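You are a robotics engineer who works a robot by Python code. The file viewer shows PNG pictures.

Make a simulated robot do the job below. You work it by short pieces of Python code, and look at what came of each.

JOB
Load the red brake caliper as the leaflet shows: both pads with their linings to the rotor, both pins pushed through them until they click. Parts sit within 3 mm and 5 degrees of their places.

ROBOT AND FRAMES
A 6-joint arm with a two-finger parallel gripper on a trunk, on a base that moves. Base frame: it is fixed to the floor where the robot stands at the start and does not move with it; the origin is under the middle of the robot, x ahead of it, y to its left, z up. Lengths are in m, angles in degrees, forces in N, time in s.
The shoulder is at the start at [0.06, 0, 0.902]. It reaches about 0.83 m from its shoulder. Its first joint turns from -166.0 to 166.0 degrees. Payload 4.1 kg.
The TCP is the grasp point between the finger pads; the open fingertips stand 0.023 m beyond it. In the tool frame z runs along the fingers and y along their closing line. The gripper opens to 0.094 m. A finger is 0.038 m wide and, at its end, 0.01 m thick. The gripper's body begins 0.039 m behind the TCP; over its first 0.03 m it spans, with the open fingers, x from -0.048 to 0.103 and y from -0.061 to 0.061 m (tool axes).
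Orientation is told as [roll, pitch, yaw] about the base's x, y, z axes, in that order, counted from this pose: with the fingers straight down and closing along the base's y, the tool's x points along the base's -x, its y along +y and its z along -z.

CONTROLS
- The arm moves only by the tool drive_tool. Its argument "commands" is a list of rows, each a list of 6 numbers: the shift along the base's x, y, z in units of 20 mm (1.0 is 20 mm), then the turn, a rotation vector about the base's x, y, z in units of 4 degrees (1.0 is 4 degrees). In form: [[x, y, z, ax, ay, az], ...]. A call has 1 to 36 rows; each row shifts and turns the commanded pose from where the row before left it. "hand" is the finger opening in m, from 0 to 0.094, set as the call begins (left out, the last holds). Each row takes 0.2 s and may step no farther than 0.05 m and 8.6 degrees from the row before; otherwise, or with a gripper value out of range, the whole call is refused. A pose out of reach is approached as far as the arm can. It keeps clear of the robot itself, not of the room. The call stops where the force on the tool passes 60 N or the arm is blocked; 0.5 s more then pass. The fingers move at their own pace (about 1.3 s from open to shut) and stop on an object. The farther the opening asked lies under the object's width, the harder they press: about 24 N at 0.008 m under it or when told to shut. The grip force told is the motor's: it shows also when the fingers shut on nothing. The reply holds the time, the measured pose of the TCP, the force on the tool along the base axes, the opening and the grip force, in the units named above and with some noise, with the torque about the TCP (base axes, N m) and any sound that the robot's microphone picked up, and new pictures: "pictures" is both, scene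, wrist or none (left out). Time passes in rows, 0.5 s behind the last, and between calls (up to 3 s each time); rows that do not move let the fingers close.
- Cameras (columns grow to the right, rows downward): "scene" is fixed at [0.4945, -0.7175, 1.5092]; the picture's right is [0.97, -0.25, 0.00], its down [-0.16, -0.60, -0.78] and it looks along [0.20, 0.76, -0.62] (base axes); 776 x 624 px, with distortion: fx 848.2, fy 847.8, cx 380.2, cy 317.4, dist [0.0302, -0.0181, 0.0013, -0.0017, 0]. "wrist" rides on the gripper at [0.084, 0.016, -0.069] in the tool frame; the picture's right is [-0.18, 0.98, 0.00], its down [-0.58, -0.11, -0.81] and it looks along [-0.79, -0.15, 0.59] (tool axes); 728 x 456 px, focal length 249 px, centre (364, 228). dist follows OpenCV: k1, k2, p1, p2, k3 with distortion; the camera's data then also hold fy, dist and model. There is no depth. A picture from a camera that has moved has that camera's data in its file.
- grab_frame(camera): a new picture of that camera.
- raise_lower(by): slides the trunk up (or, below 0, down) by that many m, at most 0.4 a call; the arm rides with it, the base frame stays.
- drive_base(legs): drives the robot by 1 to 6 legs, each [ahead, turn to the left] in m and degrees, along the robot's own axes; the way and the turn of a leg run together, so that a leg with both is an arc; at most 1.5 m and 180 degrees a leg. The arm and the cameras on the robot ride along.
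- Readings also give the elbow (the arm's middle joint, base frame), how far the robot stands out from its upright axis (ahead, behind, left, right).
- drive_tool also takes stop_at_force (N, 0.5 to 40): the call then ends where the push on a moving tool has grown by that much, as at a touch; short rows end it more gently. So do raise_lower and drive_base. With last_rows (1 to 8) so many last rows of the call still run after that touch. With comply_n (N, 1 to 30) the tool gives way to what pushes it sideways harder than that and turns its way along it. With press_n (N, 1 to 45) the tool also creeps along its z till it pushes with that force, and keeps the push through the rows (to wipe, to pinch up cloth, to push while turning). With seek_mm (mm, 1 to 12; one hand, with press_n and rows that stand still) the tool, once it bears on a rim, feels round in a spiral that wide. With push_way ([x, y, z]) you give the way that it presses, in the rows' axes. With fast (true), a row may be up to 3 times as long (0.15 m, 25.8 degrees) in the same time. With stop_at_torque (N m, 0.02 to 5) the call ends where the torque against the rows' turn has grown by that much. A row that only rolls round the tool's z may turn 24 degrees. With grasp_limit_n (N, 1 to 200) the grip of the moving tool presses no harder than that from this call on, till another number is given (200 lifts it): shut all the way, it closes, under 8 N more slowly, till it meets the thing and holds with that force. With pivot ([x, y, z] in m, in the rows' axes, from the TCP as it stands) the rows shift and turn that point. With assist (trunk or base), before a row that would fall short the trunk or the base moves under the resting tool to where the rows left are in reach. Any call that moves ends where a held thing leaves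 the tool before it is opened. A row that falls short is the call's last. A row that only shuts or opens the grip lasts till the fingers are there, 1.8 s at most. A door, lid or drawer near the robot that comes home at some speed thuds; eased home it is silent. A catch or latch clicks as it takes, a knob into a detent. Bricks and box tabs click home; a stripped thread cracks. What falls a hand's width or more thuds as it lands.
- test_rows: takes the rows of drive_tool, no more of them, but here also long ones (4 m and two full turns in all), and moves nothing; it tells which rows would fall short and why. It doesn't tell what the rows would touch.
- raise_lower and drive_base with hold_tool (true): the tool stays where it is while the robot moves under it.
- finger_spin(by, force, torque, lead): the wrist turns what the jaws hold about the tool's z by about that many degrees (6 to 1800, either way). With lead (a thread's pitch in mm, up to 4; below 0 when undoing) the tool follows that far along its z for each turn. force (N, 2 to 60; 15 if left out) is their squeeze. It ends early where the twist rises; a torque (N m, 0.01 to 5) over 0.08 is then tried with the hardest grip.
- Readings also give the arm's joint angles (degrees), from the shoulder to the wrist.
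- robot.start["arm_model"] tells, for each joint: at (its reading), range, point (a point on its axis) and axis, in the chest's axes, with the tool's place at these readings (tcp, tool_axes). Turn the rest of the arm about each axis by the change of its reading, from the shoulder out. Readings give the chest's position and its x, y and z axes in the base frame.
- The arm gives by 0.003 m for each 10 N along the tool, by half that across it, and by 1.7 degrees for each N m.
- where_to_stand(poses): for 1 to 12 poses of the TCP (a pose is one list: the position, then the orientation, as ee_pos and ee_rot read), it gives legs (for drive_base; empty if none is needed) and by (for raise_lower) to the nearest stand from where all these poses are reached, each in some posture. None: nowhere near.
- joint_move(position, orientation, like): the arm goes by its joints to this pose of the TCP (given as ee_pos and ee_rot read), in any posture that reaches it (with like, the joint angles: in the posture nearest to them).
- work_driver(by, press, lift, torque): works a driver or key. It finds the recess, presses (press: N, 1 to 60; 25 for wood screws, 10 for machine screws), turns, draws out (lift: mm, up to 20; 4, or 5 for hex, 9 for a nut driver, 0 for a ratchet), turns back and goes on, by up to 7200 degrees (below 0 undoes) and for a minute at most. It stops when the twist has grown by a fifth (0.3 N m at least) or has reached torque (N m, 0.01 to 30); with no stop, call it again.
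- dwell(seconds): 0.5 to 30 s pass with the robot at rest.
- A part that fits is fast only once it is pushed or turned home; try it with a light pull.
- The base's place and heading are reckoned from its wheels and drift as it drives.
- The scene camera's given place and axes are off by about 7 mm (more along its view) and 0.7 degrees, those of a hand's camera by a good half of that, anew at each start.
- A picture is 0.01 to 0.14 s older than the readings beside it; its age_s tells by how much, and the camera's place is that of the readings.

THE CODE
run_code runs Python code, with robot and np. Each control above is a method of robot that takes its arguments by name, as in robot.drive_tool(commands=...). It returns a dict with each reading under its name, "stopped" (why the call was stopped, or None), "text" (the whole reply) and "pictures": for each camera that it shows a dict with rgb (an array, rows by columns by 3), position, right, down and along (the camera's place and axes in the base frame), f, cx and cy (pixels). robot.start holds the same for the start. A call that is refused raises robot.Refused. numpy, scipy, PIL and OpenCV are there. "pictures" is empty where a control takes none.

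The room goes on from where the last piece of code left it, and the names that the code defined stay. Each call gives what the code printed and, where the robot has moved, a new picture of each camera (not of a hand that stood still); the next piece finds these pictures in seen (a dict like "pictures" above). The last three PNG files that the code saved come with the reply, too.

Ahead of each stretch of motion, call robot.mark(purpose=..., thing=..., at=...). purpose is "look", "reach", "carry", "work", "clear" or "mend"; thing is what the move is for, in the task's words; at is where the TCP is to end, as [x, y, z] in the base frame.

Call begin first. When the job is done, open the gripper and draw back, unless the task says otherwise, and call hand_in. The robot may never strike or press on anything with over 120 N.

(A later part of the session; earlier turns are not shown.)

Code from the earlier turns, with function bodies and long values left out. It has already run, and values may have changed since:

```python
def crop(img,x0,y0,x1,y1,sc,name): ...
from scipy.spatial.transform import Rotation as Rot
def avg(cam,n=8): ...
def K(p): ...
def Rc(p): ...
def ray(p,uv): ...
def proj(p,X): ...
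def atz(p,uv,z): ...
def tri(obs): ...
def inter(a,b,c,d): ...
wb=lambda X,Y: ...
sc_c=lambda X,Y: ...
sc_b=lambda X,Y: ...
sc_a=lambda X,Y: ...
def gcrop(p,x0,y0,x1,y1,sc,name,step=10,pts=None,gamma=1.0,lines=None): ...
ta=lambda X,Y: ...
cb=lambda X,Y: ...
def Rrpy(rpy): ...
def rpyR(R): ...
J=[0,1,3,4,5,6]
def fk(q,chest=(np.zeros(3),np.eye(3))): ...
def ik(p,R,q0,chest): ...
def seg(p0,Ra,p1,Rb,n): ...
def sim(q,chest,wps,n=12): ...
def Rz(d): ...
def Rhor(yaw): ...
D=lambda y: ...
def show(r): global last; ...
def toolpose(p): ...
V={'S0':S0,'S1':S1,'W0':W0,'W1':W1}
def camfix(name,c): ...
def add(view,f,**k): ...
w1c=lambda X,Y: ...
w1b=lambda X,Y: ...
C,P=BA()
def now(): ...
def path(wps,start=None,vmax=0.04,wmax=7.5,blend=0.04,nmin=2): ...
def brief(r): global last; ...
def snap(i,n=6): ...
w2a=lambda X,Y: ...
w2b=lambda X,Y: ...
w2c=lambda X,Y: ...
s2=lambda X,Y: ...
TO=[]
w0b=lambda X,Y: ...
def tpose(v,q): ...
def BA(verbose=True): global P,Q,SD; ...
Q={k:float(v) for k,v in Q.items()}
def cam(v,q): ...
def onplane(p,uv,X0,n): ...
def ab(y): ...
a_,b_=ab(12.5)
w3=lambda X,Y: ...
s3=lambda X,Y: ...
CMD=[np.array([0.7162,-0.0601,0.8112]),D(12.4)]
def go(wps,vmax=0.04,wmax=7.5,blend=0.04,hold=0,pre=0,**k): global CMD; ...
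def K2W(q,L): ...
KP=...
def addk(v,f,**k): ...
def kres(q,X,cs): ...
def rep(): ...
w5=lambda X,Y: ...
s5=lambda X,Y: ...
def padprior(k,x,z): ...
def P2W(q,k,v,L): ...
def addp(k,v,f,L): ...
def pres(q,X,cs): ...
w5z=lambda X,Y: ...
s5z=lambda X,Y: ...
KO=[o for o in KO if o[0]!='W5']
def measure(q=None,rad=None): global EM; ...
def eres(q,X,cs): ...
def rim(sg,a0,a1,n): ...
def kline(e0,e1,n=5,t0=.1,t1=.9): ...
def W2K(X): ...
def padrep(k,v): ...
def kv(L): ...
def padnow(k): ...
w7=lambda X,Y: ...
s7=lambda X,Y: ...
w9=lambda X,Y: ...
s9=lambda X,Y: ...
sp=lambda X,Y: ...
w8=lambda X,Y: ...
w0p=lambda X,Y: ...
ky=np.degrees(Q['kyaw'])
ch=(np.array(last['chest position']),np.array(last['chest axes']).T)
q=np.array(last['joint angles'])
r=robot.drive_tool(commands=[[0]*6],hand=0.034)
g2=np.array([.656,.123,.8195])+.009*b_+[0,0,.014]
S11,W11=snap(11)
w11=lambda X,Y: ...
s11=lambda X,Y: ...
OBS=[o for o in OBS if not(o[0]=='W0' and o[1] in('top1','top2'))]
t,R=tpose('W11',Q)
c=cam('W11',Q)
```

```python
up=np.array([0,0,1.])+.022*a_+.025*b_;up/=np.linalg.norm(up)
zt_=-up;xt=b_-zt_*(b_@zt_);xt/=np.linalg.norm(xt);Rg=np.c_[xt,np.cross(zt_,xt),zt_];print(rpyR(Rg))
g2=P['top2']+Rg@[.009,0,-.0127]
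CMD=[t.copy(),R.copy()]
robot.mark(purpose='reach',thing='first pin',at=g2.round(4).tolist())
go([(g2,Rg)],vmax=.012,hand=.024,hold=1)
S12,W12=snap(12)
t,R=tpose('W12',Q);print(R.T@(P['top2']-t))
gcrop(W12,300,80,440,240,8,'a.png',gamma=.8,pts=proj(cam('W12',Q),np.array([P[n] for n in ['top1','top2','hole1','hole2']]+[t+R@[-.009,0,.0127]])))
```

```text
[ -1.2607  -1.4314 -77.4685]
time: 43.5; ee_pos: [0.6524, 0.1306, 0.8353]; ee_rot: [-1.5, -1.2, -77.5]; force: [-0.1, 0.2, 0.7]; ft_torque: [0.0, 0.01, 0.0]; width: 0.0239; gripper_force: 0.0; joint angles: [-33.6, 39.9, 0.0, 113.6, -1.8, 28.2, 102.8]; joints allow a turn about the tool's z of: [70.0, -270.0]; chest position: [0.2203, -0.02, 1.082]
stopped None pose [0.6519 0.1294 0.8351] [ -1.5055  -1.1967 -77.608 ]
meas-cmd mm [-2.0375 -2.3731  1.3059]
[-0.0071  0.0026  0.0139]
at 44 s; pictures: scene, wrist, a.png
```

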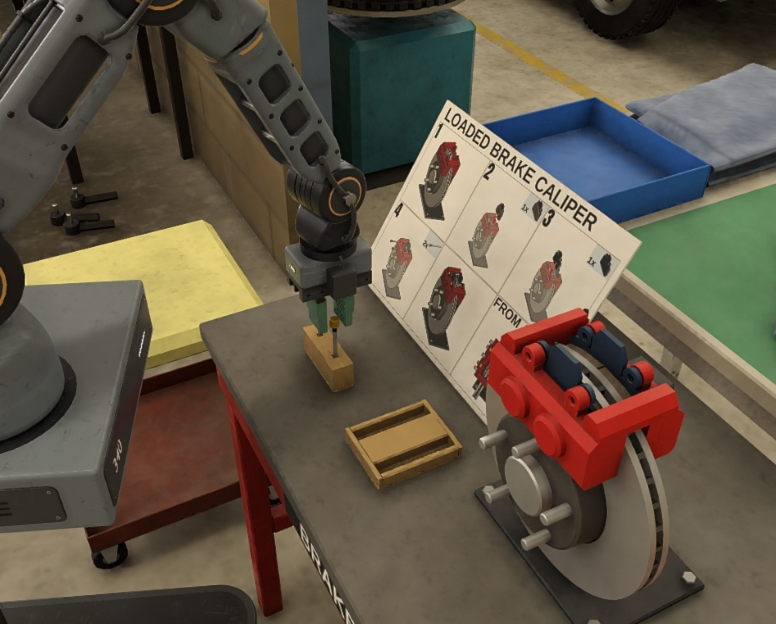

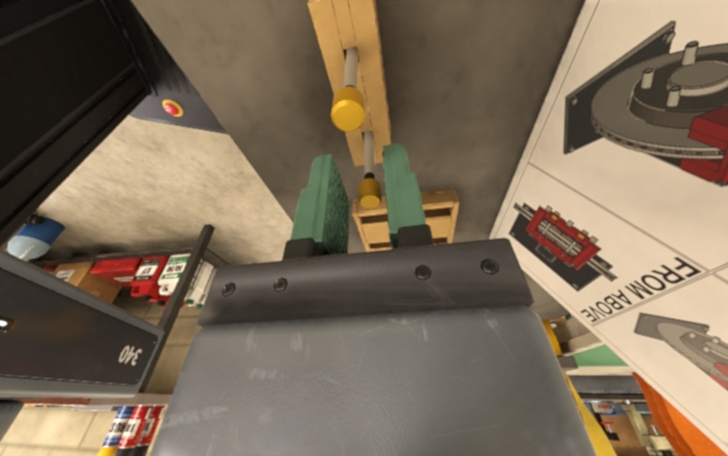

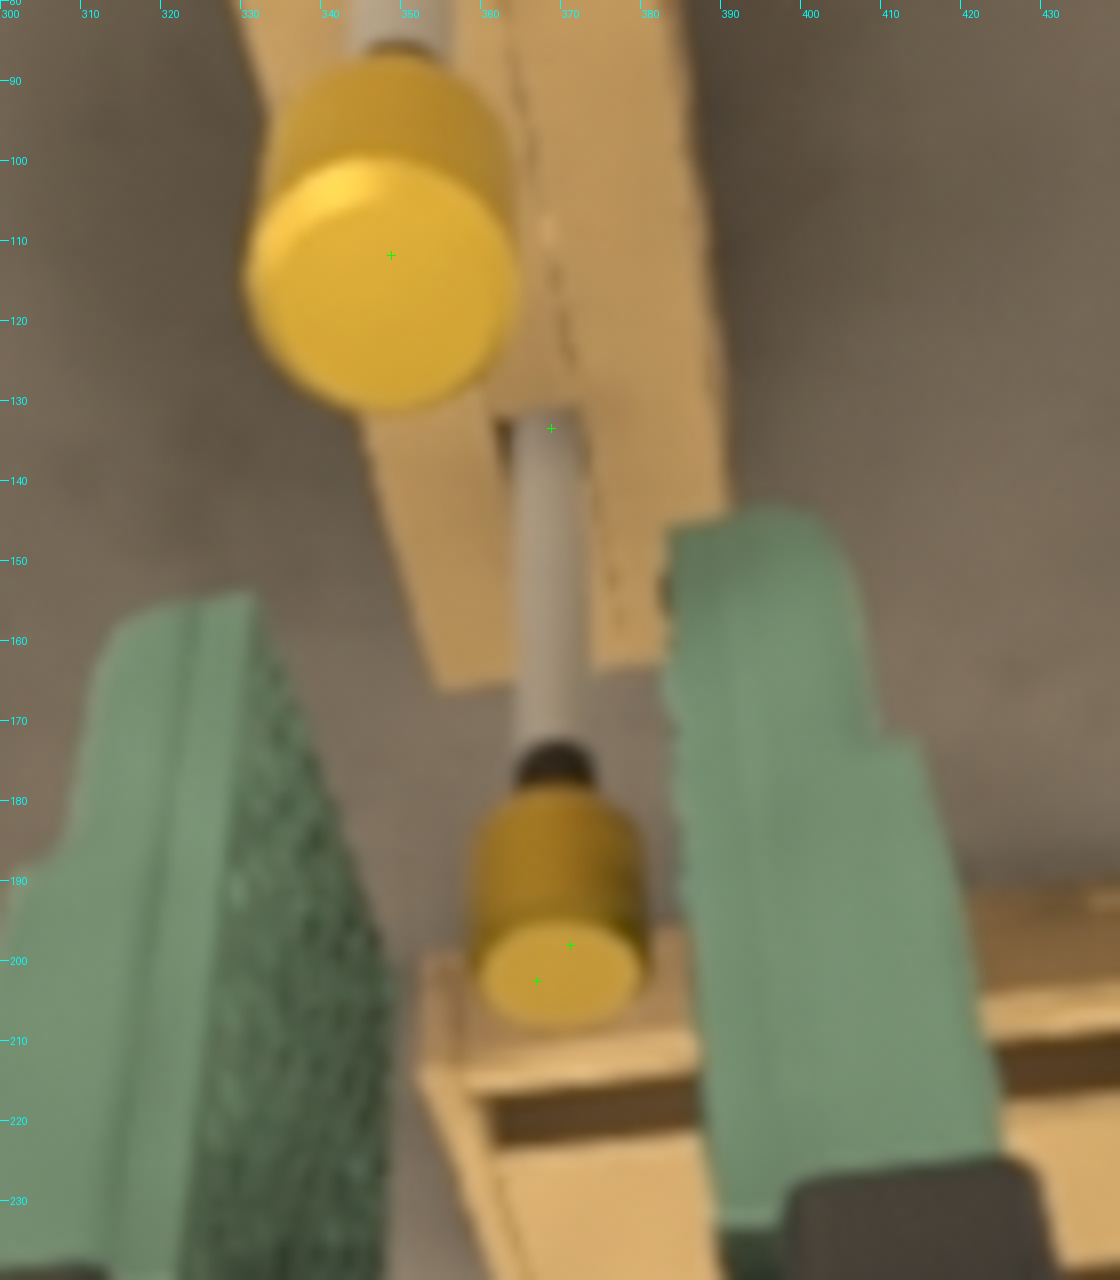

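```python
go([(CMD[0]+Rg@[.0005,.0013,0],None)],hand=0.0,hold=4)
S13,W13=snap(13)
gcrop(W13,300,80,440,240,8,'a.png',gamma=.8)
gcrop(S13,295,280,375,390,10,'b.png',gamma=.8)
ky=np.degrees(Q['kyaw'])
RH=Rhor(ky)
def carry_wps(vh):
    pre=K2W(Q,[-.175,vh,.009])
    return [(CMD[0]+up*.085,None),(pre,RH)]
wps=carry_wps(-Q['Vh'])
rows=path(wps,start=CMD,blend=.03,wmax=6);print(len(rows));print(robot.test_rows(commands=rows)['text'])
def simrows(rows):
    q=np.array(last['joint angles']);p,R=fk(q,ch)
    for r_ in rows:
        p=p+np.array(r_[:3])*.02;R=Rot.from_rotvec(np.radians(np.array(r_[3:])*4)).as_matrix()@R
        q,e=ik(p,R,q,ch);tip=p+R@[-.009,0,.115];print(np.round(q[J]),round(e,4),'tip',tip,W2K(tip))
simrows(rows)
```

```text
time: 45.5; ee_pos: [0.6529, 0.1311, 0.8358]; ee_rot: [-1.6, -1.2, -77.5]; force: [-0.5, -0.4, -0.2]; mean force: [-0.21, -0.72, 0.04]; ft_torque: [-0.07, 0.01, 0.01]; width: 0.0115; gripper_force: 23.8; joint angles: [-33.6, 40.1, 0.0, 113.2, -2.0, 28.5, 103.0]; joints allow a turn about the tool's z of: [70.0, -270.0]; chest position: [0.2203, -0.02, 1.082]
stopped None pose [0.6539 0.131  0.8336] [ -1.6336  -1.2563 -77.5088]
meas-cmd mm [-1.1818 -1.54   -0.1251]
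25
every row is in reach
[-34.  38. 114.  -2.  30. 103.] 0.0 tip [0.653  0.119  0.7344] [-0.0907  0.364  -0.2656]
[-34.  34. 114.  -2.  34. 103.] 0.0 tip [0.6534 0.1199 0.7631] [-0.0901  0.3647 -0.2369]
[-33.  29. 115.  -1.  38. 102.] 0.0 tip [0.6546 0.1191 0.7963] [-0.0891  0.3637 -0.2037]
[-31.  25. 118.   2.  35.  99.] 0.0 tip [0.6583 0.1104 0.8093] [-0.0874  0.3544 -0.1907]
[-26.  22. 122.   9.  31.  93.] 0.0 tip [0.6634 0.098  0.8138] [-0.0851  0.3412 -0.1862]
[-22.  20. 125.  17.  27.  84.] 0.0 tip [0.6689 0.0852 0.8191] [-0.0824  0.3275 -0.1809]
[-18.  18. 128.  29.  24.  73.] 0.0 tip [0.6748 0.072  0.8251] [-0.0795  0.3133 -0.1749]
[-13.  16. 131.  42.  23.  59.] 0.0 tip [0.681  0.0583 0.8319] [-0.0764  0.2986 -0.1682]
[ -8.  15. 133.  55.  24.  45.] 0.0 tip [0.6874 0.044  0.8393] [-0.0732  0.2833 -0.1607]
[ -3.  15. 135.  67.  26.  33.] 0.0 tip [0.694  0.0291 0.8475] [-0.07    0.2673 -0.1526]
[  2.  14. 136.  76.  30.  24.] 0.0 tip [0.7007 0.0136 0.8562] [-0.0669  0.2507 -0.1438]
[  8.  15. 137.  82.  34.  17.] 0.0 tip [ 0.7073 -0.0027  0.8656] [-0.0639  0.2334 -0.1344]
[ 12.  15. 137.  86.  39.  13.] 0.0 tip [ 0.714  -0.0198  0.8755] [-0.0611  0.2153 -0.1245]
[ 17.  17. 137.  89.  43.  10.] 0.0 tip [ 0.7205 -0.0376  0.8859] [-0.0585  0.1965 -0.1141]
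[ 22.  18. 137.  92.  48.   8.] 0.0 tip [ 0.7269 -0.0562  0.8967] [-0.0563  0.1769 -0.1033]
[ 26.  20. 136.  94.  53.   7.] 0.0 tip [ 0.733  -0.0757  0.9079] [-0.0546  0.1566 -0.0921]
[ 29.  22. 135.  95.  57.   7.] 0.0 tip [ 0.7388 -0.096   0.9194] [-0.0533  0.1355 -0.0806]
[ 33.  24. 134.  97.  62.   7.] 0.0 tip [ 0.7442 -0.1171  0.9311] [-0.0525  0.1137 -0.069 ]
[ 36.  26. 133.  98.  66.   8.] 0.0 tip [ 0.7492 -0.1391  0.9429] [-0.0524  0.0912 -0.0572]
[ 39.  28. 131. 100.  70.   9.] 0.0 tip [ 0.7538 -0.1618  0.9547] [-0.0528  0.068  -0.0453]
[ 41.  30. 130. 102.  74.  11.] 0.0 tip [ 0.7578 -0.1854  0.9666] [-0.054   0.0442 -0.0334]
[ 43.  32. 128. 105.  77.  13.] 0.0 tip [ 0.7612 -0.2096  0.9783] [-0.0559  0.0197 -0.0217]
[ 44.  34. 127. 107.  80.  15.] 0.0 tip [ 0.7641 -0.2346  0.9899] [-0.0584 -0.0053 -0.0101]
[ 45.  35. 125. 109.  82.  18.] 0.0 tip [ 0.7658 -0.2537  0.9985] [-0.0609 -0.0244 -0.0016]
[ 46.  35. 125. 110.  83.  19.] 0.0 tip [ 0.7665 -0.2628  1.0024] [-0.0622 -0.0333  0.0023]
at 46 s; pictures: scene, wrist, a.png, b.png
```

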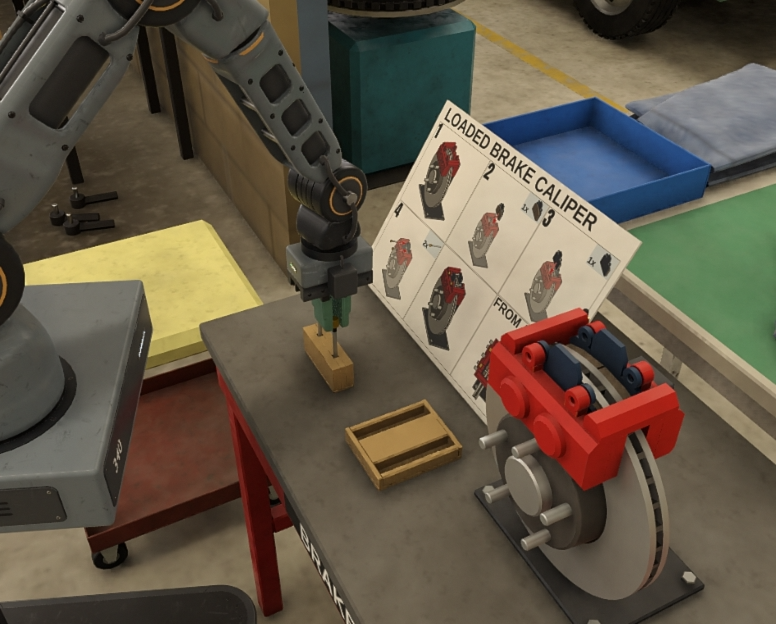

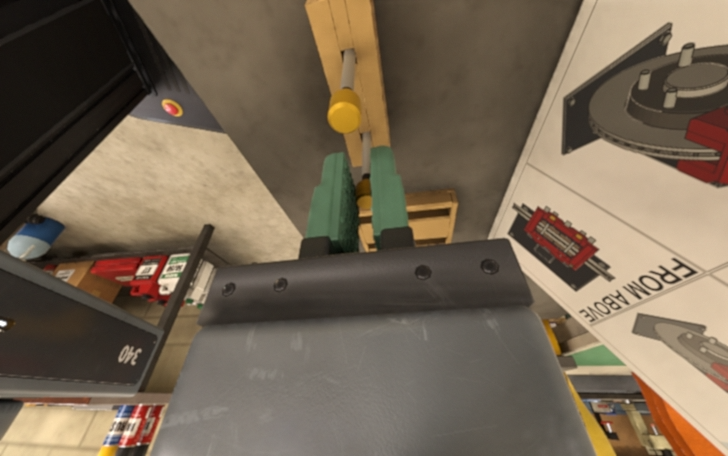

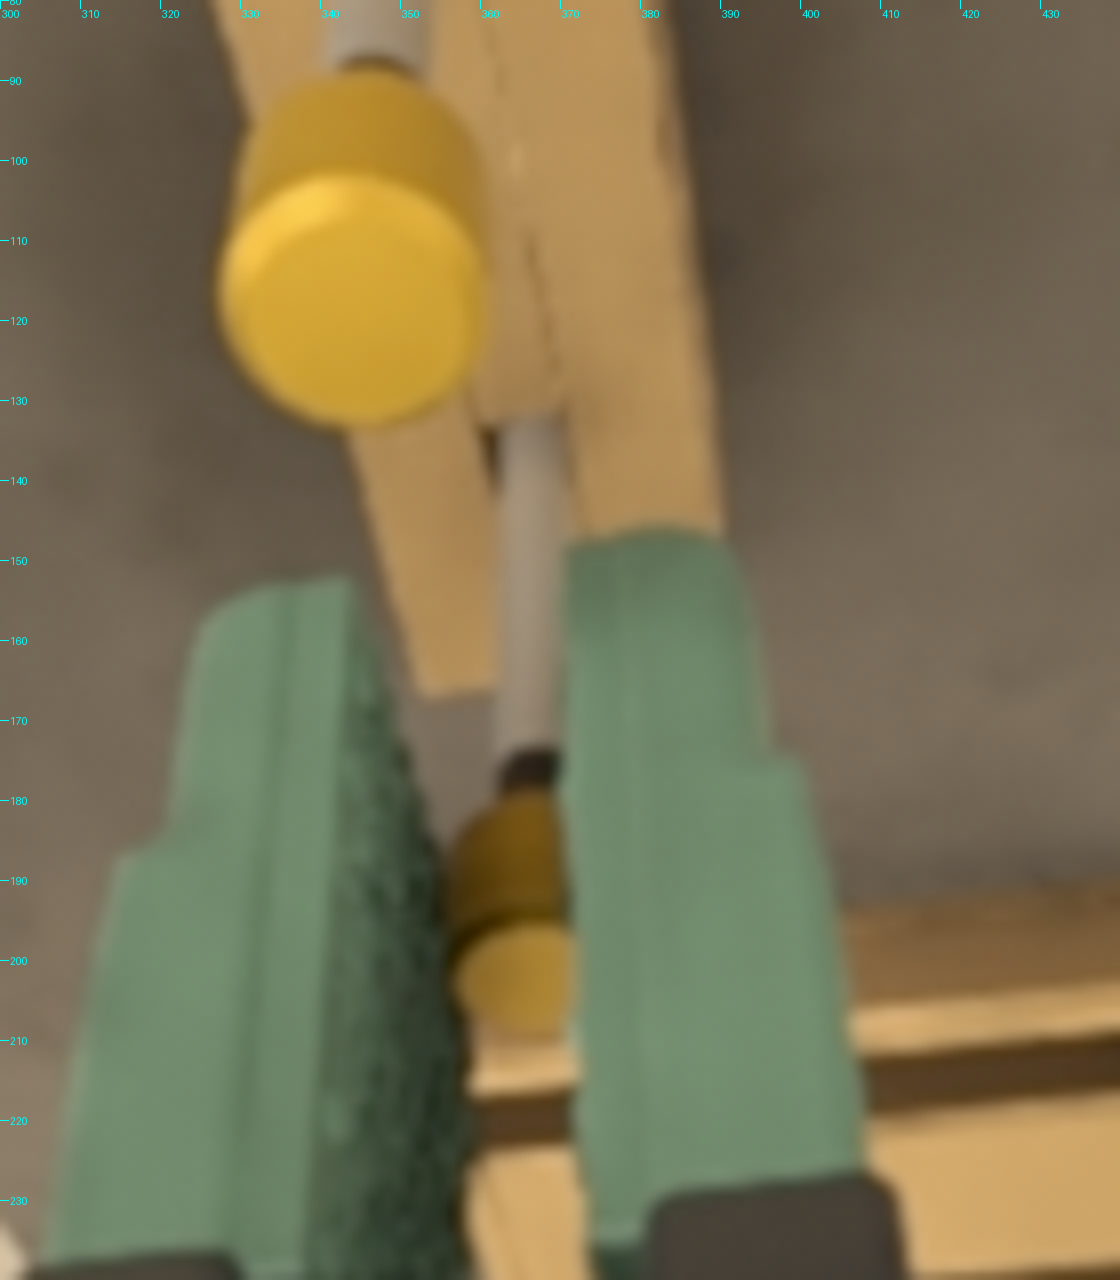

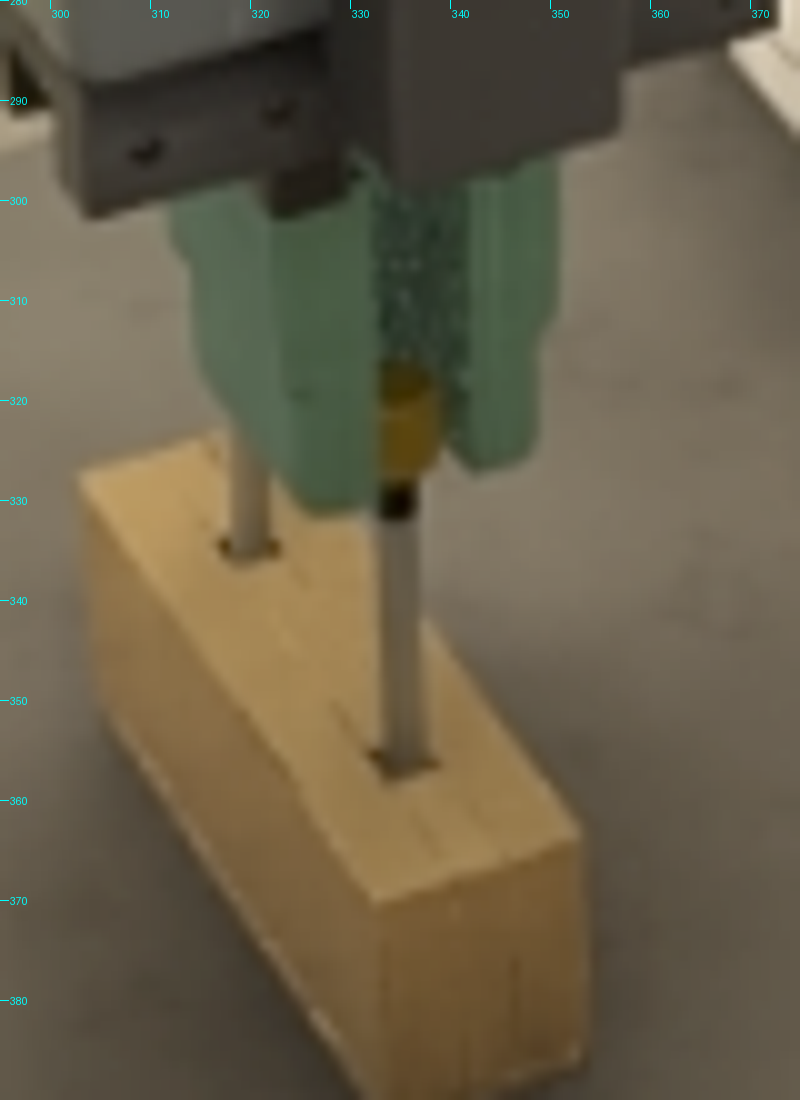

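```python
def carry_wps(pre,RH):
    p1=CMD[0]+up*.085
    pm,Rm=seg(p1,CMD[1],pre,RH,10)[6]
    return [(p1,None),(pm+kv([-.016,0,.05]),Rm),(pre,RH)]
pre=K2W(Q,[-.172,-Q['Vh'],.009])
wps=carry_wps(pre,RH)
rows=path(wps,start=CMD,blend=.035,wmax=6);print(len(rows));tr=robot.test_rows(commands=rows)['text'];print(tr)
simrows(rows)
assert 'every row is in reach' in tr
robot.mark(purpose='carry',thing='first pin',at=pre.round(4).tolist())
go(wps,blend=.035,wmax=6,hold=2)
S14,W14=snap(14)
t,R=tpose('W14',Q)
pp=np.array([t+R@[-.009,0,z] for z in (.025,.11)]+list(K2W(Q,[[-Q['Uo'],-Q['Vh'],0],[.022,-Q['Vh'],0]])))
gcrop(W14,310,80,430,220,10,'a.png',gamma=.8,pts=proj(cam('W14',Q),pp))
gcrop(S14,450,370,610,470,9,'b.png',gamma=.8,pts=proj(cam('S14',Q),pp))
```

```text
25
every row is in reach
[-34.  38. 114.  -2.  30. 103.] 0.0 tip [0.653  0.119  0.7344] [-0.0907  0.364  -0.2656]
[-34.  34. 114.  -2.  34. 103.] 0.0 tip [0.6534 0.1199 0.7631] [-0.0901  0.3647 -0.2369]
[-33.  29. 115.  -1.  37. 102.] 0.0 tip [0.6546 0.1187 0.796 ] [-0.0892  0.3633 -0.204 ]
[-31.  25. 118.   2.  36.  99.] 0.0 tip [0.6575 0.1102 0.8123] [-0.0882  0.3544 -0.1877]
[-26.  21. 122.   8.  32.  93.] 0.0 tip [0.6617 0.0976 0.8202] [-0.0868  0.3412 -0.1798]
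[-22.  18. 126.  16.  28.  85.] 0.0 tip [0.6663 0.0846 0.8289] [-0.0851  0.3275 -0.1711]
[-17.  15. 129.  27.  26.  75.] 0.0 tip [0.6713 0.0712 0.8383] [-0.0832  0.3133 -0.1617]
[-13.  13. 132.  38.  25.  63.] 0.0 tip [0.6765 0.0572 0.8485] [-0.081   0.2986 -0.1515]
[ -7.  11. 134.  50.  26.  51.] 0.0 tip [0.682  0.0428 0.8594] [-0.0788  0.2832 -0.1407]
[ -2.  10. 136.  60.  28.  41.] 0.0 tip [0.6877 0.0277 0.8709] [-0.0765  0.2673 -0.1291]
[  3.   9. 137.  68.  32.  33.] 0.0 tip [0.6934 0.0119 0.8831] [-0.0743  0.2506 -0.1169]
[  8.   8. 138.  74.  36.  27.] 0.0 tip [ 0.6992 -0.0046  0.8959] [-0.0723  0.2333 -0.1041]
[ 14.   8. 138.  78.  40.  22.] 0.0 tip [ 0.7049 -0.0219  0.9092] [-0.0704  0.2152 -0.0908]
[ 19.   9. 139.  81.  45.  19.] 0.0 tip [ 0.7105 -0.0399  0.9231] [-0.0688  0.1963 -0.077 ]
[ 23.  10. 138.  84.  49.  18.] 0.0 tip [ 0.7159 -0.0588  0.9373] [-0.0676  0.1768 -0.0627]
[ 28.  11. 138.  86.  54.  17.] 0.0 tip [ 0.7211 -0.0785  0.9519] [-0.0667  0.1564 -0.0481]
[ 31.  12. 137.  88.  58.  16.] 0.0 tip [ 0.726  -0.099   0.9667] [-0.0664  0.1353 -0.0333]
[ 35.  14. 136.  91.  62.  16.] 0.0 tip [ 0.7317 -0.1201  0.978 ] [-0.0654  0.1135 -0.022 ]
[ 38.  18. 134.  94.  66.  15.] 0.0 tip [ 0.7388 -0.1416  0.9834] [-0.063   0.091  -0.0166]
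[ 40.  21. 133.  97.  70.  15.] 0.0 tip [ 0.746  -0.1637  0.9873] [-0.0608  0.0678 -0.0127]
[ 42.  25. 131. 100.  73.  15.] 0.0 tip [ 0.7526 -0.1866  0.9912] [-0.0593  0.044  -0.0088]
[ 43.  29. 129. 104.  76.  15.] 0.0 tip [ 0.7587 -0.2103  0.995 ] [-0.0585  0.0196 -0.005 ]
[ 44.  32. 127. 107.  80.  17.] 0.0 tip [ 0.7642 -0.2346  0.9987] [-0.0584 -0.0053 -0.0014]
[ 45.  34. 125. 110.  82.  18.] 0.0 tip [ 0.7679 -0.2533  1.0012] [-0.0588 -0.0244  0.0012]
[ 45.  36. 124. 111.  83.  19.] 0.0 tip [ 0.7695 -0.2621  1.0024] [-0.0591 -0.0333  0.0023]
time: 51.0; ee_pos: [0.6573, -0.2874, 1.0102]; ee_rot: [102.7, 89.6, -64.7]; force: [-0.3, -0.5, -0.1]; mean force: [-0.05, -0.45, -0.18]; ft_torque: [0.01, -0.02, 0.03]; width: 0.0115; gripper_force: 24.0; joint angles: [45.4, 35.7, 0.0, 124.6, 111.1, 82.7, 18.0]; joints allow a turn about the tool's z of: [150.0, -190.0]; chest position: [0.2203, -0.0201, 1.082]
stopped None pose [ 0.6574 -0.2875  1.009 ] [118.3514  89.6657 -49.1295]
meas-cmd mm [-1.6549 -1.9157 -0.0165]
at 51 s; pictures: scene, wrist, a.png, b.png
```

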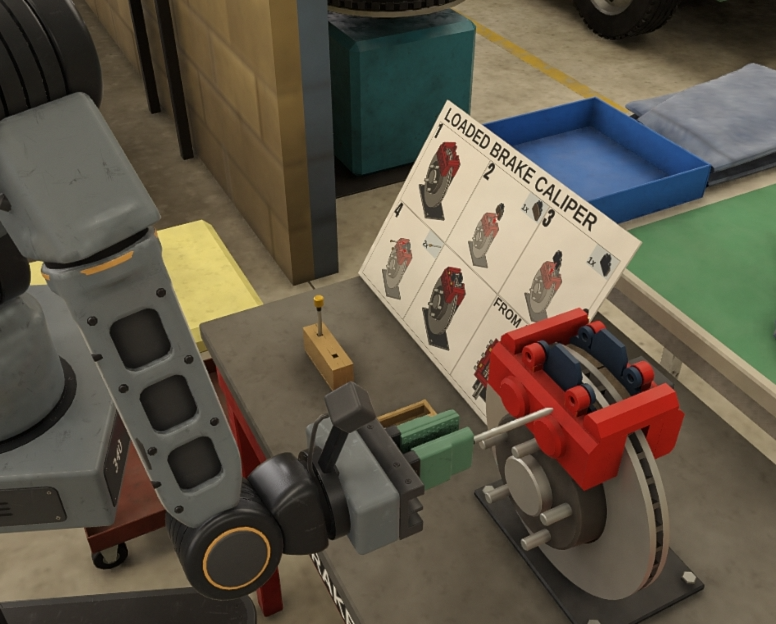

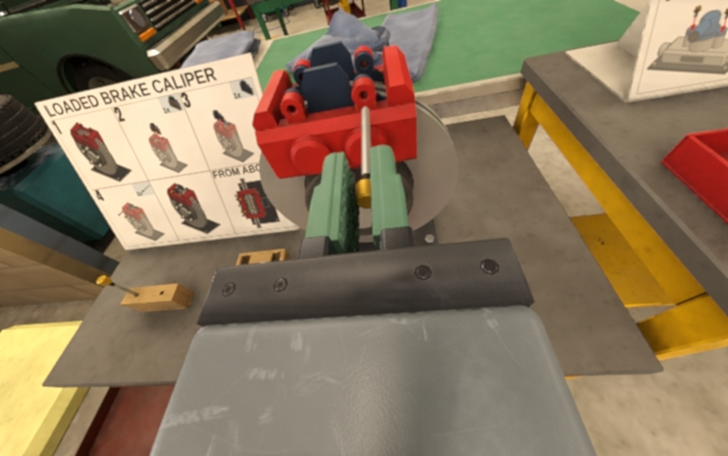

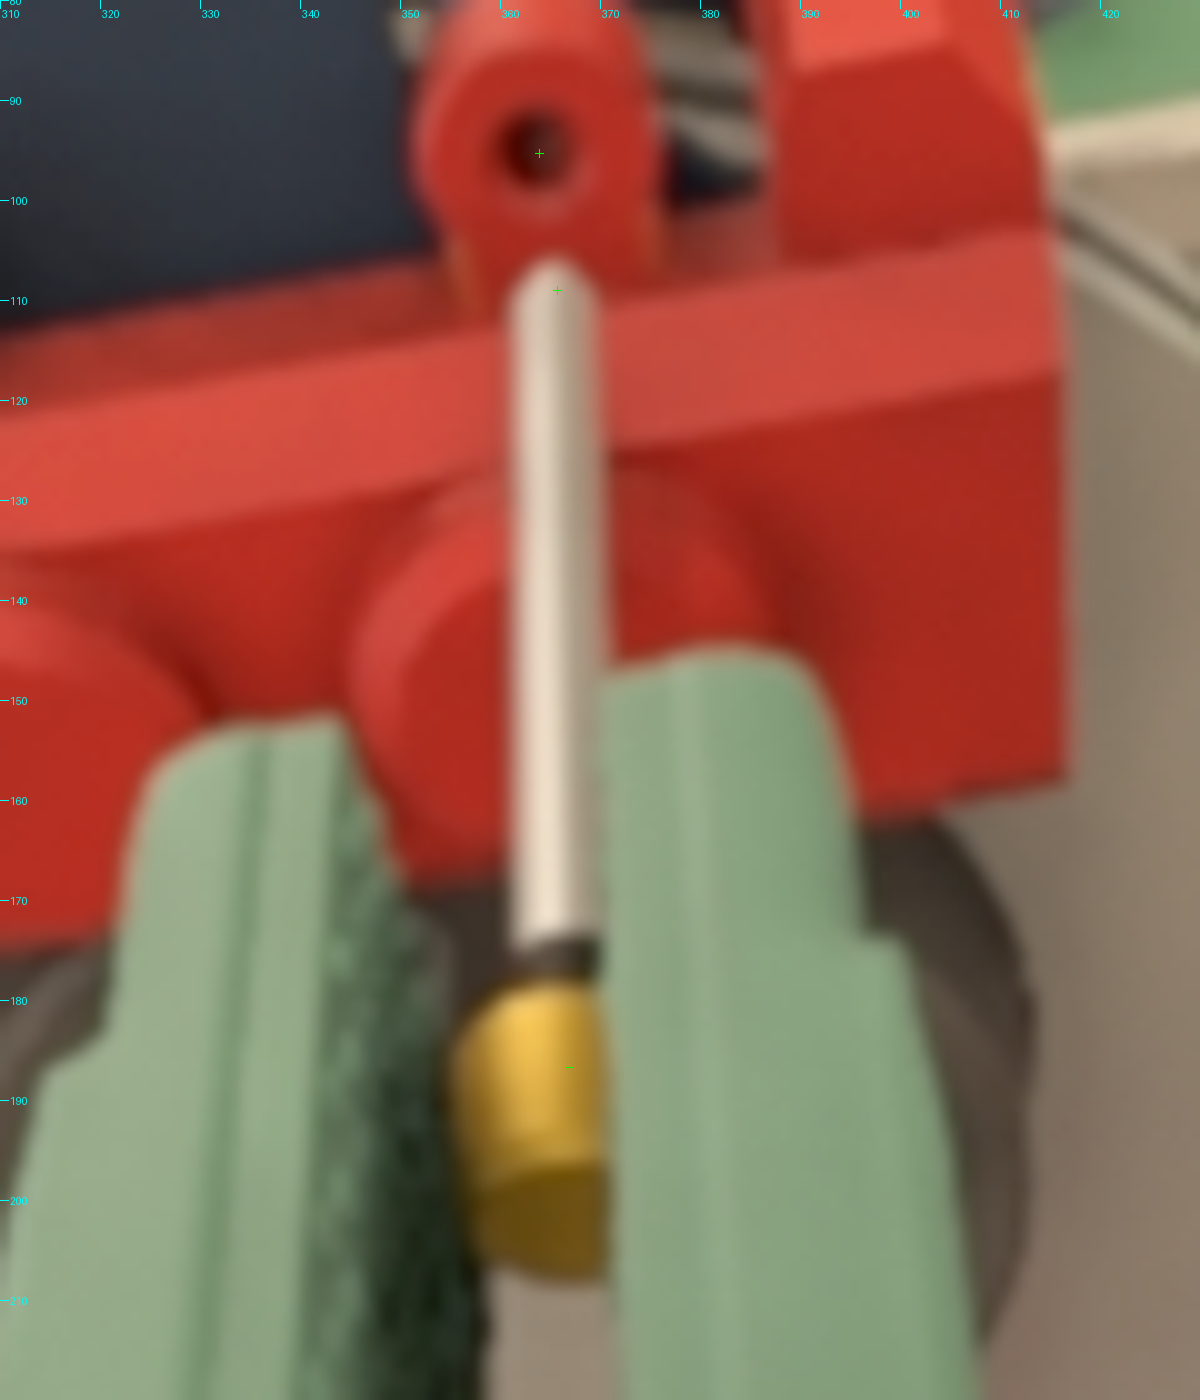

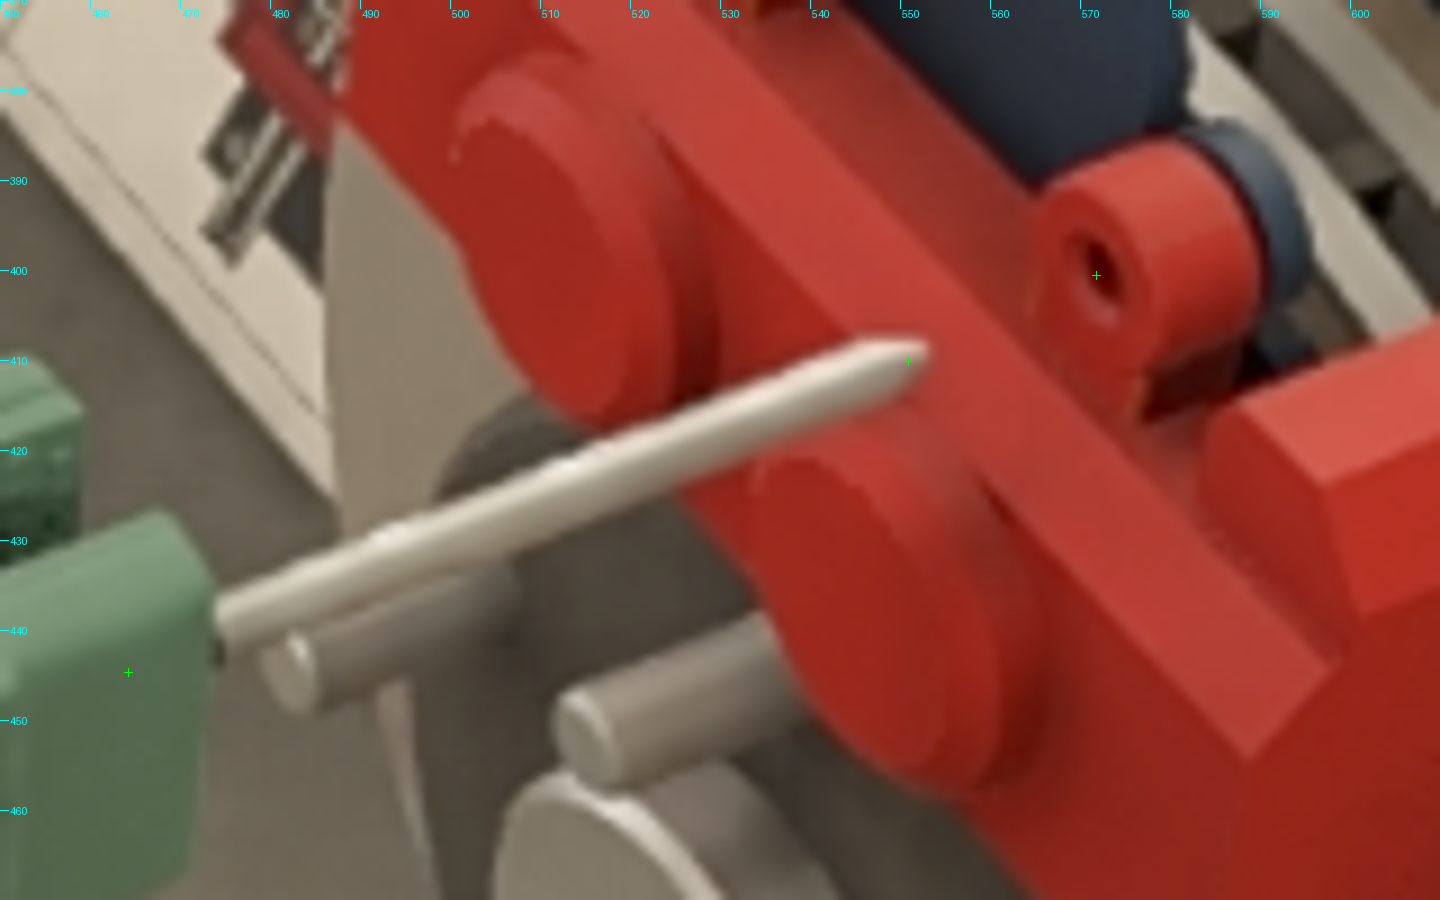

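```python
w14=lambda X,Y:(310+X/10,80+Y/10); s14=lambda X,Y:(450+X/9,370+Y/9)
addk('W14',w14,hnR=(538,160),Rni=(793,72),Rno=(950,42))
add('W14',w14,calBR=(1072,782))
BA(False)
print({k:round(float(Q[k])*1000,1) for k in Q if k[0] in 'kUV' or k[:3]=='W14'})
print([(v,n,np.round(proj(cam(v,Q),K2W(Q,eval(KP[n],{},Q)))[0]-uv,1).tolist()) for v,n,uv in KO if v=='W14' or n[0]=='h'])
def pinaxis(i,wp,sp_):
    cw,cs=cam(f'W{i}',Q),cam(f'S{i}',Q)
    o,v0=ray(cw,wp[0]);_,v1=ray(cw,wp[1]);n=np.cross(v0,v1)
    A,B=[onplane(cs,uv,o,n) for uv in sp_]
    t,R=tpose(f'W{i}',Q);d=W2K(A)-W2K(B)
    print('tip K',(W2K(A)*1000).round(1),'base K',(W2K(B)*1000).round(1),'angles',np.degrees(d[1:]/d[0]),'in tool',(R.T@(A-t)*1000).round(1),(R.T@(B-t)*1000).round(1))
    return A,B
A,B=pinaxis(14,[w14(554,300),w14(561,900)],[s14(928,349),s14(222,622)])
print(W2K(tri([(cam('W14',Q),w14(555,265)),(cam('S14',Q),s14(928,349))])[0]))
for a,b in [((1048,228),(1337,665)),((1063,370),(1250,760))]: print('ledge',W2K(tri([(cam('W14',Q),w14(*a)),(cam('S14',Q),s14(*b))])[0]))
```

```text
{'kx': 820.0, 'ky': -216.9, 'kz': 999.9, 'kyaw': 217.3, 'U1': 55.0, 'U2': 47.0, 'U3': 41.8, 'Uo': 41.3, 'Ui': 28.6, 'Us': 13.0, 'V0': 53.7, 'V1': 65.8, 'Vh': 32.4, 'Ur': 11.4, 'W14x': -0.0, 'W14y': 0.1, 'W14z': -0.0}
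[('S0', 'hnL', [-0.4, -0.2]), ('S0', 'hnR', [0.0, -0.2]), ('S0', 'hfL', [-0.1, -0.2]), ('S0', 'hfR', [0.4, 0.3]), ('W14', 'hnR', [0.3, -0.4]), ('W14', 'Rni', [0.1, 0.1]), ('W14', 'Rno', [-0.7, 0.2])]
tip K [-61.4 -33.4   0.4] base K [-139.1  -33.6    1.5] angles [ 0.1595 -0.8433] in tool [ -9.1  -0.3 112.6] [-7.7 -0.2 34.9]
[-0.0618 -0.0338  0.0012]
ledge [-0.0431 -0.0736 -0.0129]
ledge [-0.0516 -0.0737 -0.021 ]
at 51 s; pictures: none, as the robot has not moved
```

```python
def align(i,A,B,vh,u):
    t,R=tpose(f'W{i}',Q);d=(A-B)/np.linalg.norm(A-B);dR=Rot.from_rotvec(np.cross(d,kv([1,0,0]))).as_matrix()
    tn=K2W(Q,[u,vh,0])-dR@(A-t)
    return CMD[0]+tn-t,dR@CMD[1]
t,R=tpose('W14',Q);tipT,baseT=R.T@(A-t),R.T@(B-t)
robot.mark(purpose='work',thing='first pin',at=K2W(Q,[-.066,-Q['Vh'],.0075]).round(4).tolist())
go([align(14,A,B,-Q['Vh'],-.046)],vmax=.008,hold=1)
S15,W15=snap(15)
def pinview(i,vh):
    t,R=tpose(f'W{i}',Q);print('pred',(W2K(t+R@tipT)*1000).round(1),(W2K(t+R@baseT)*1000).round(1))
    L=K2W(Q,[[u,vh,0] for u in (-.125,-.1,-.075,-.05,-Q['Uo'],0,.022,.041)])
    gcrop(V[f'W{i}'],310,60,430,200,10,'a.png',gamma=.8,pts=proj(cam(f'W{i}',Q),L))
    x0,y0=(480,350) if vh<0 else (440,305)
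    gcrop(V[f'S{i}'],x0,y0,x0+180,y0+100,9,'b.png',gamma=.8,pts=proj(cam(f'S{i}',Q),L))
pinview(15,-Q['Vh'])
```

```text
time: 52.1; ee_pos: [0.6736, -0.2812, 1.01]; ee_rot: [164.5, 89.3, -2.9]; force: [0.0, 0.2, -0.8]; ft_torque: [0.02, 0.07, -0.03]; width: 0.0115; gripper_force: 23.7; joint angles: [43.0, 36.7, 0.0, 123.4, 113.5, 82.5, 18.0]; joints allow a turn about the tool's z of: [150.0, -190.0]; chest position: [0.2203, -0.02, 1.082]
stopped None pose [ 0.6719 -0.2814  1.007 ] [171.0291  89.3225   3.6365]
meas-cmd mm [-1.7841 -0.3625 -0.0196]
pred [-45.9 -30.4  -0.7] [-123.6  -30.8   -0.2]
at 52 s; pictures: scene, wrist, a.png, b.png
```

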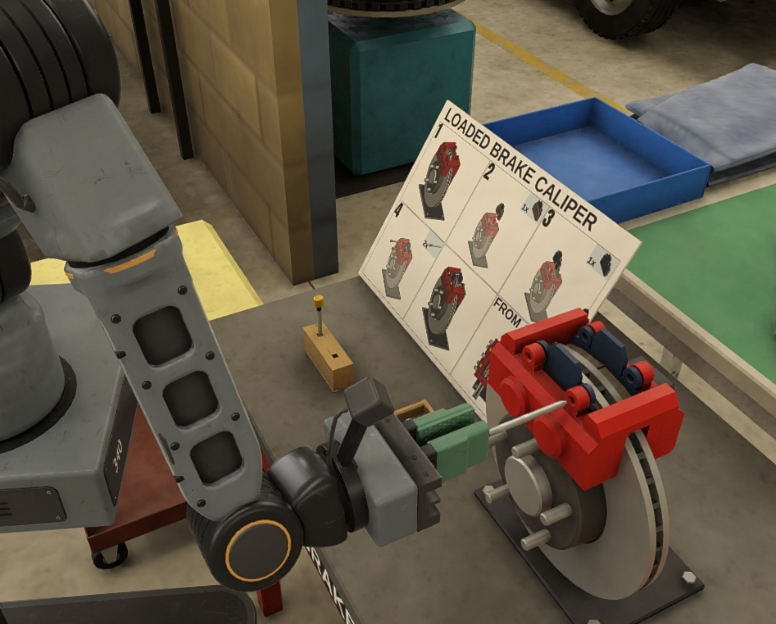

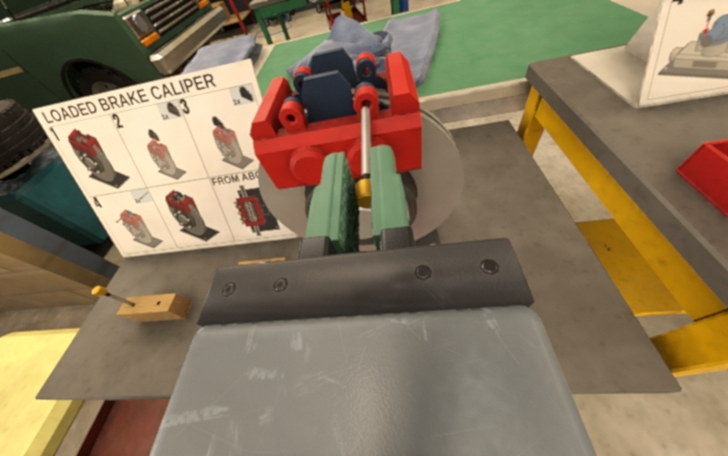

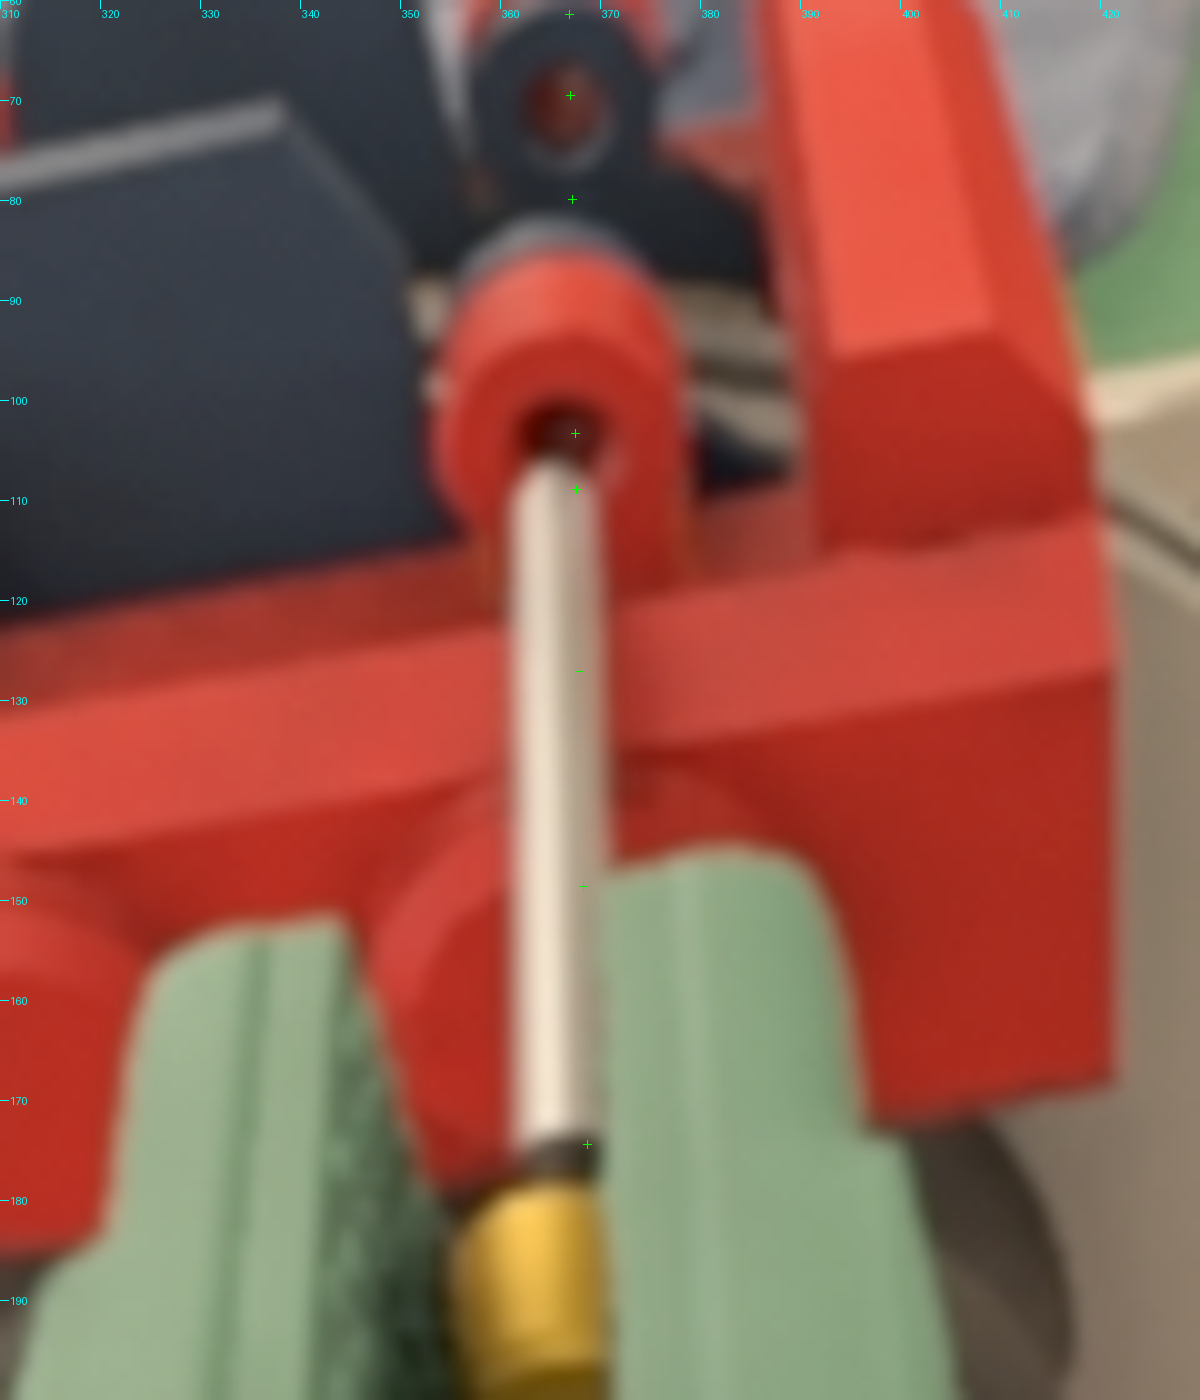

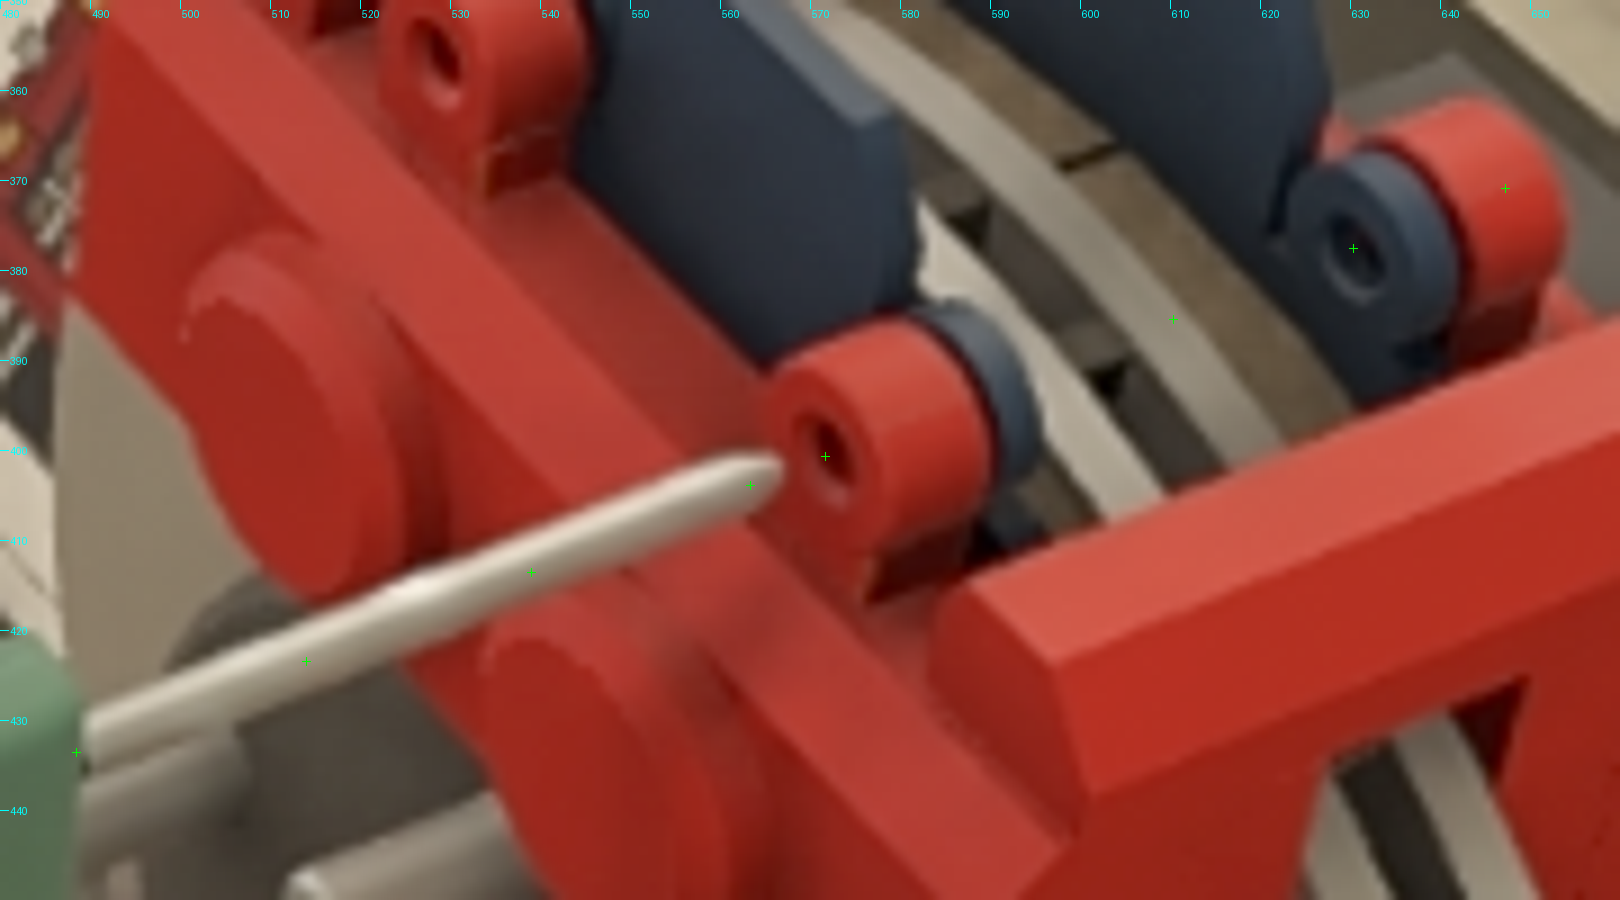

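```python
p0=CMD[0]+kv([.002,-.0007,-.0002])
r=go([(p0,None),(p0+kv([.080,0,0]),None)],vmax=.005,blend=0,stop_at_force=8)
S16,W16=snap(16);pinview(16,-Q['Vh'])
```

```text
time: 55.3; ee_pos: [0.7224, -0.2721, 1.0073]; ee_rot: [162.0, 88.9, -5.5]; force: [2.0, 2.4, 0.0]; ft_torque: [0.02, -0.01, 0.04]; width: 0.0115; gripper_force: 23.8; joint angles: [36.3, 39.1, 0.0, 118.1, 119.7, 79.3, 19.4]; joints allow a turn about the tool's z of: [150.0, -190.0]; chest position: [0.2206, -0.0199, 1.082]; stopped in row 14: the force on the tool changed by as much as was asked; the commanded pose now lies on the row's line, as far along as the tool got
stopped stopped in row 14: the force on the tool changed by as much as was asked; the commanded pose now lies on the row's line, as far along as the tool got pose [ 0.7231 -0.2721  1.0063] [168.5774  88.8882   0.9779]
meas-cmd mm [0. 0. 0.]
pred [  6.1 -32.9  -0.5] [-71.6 -32.9  -0.7]
at 55 s; pictures: scene, wrist, a.png, b.png
```

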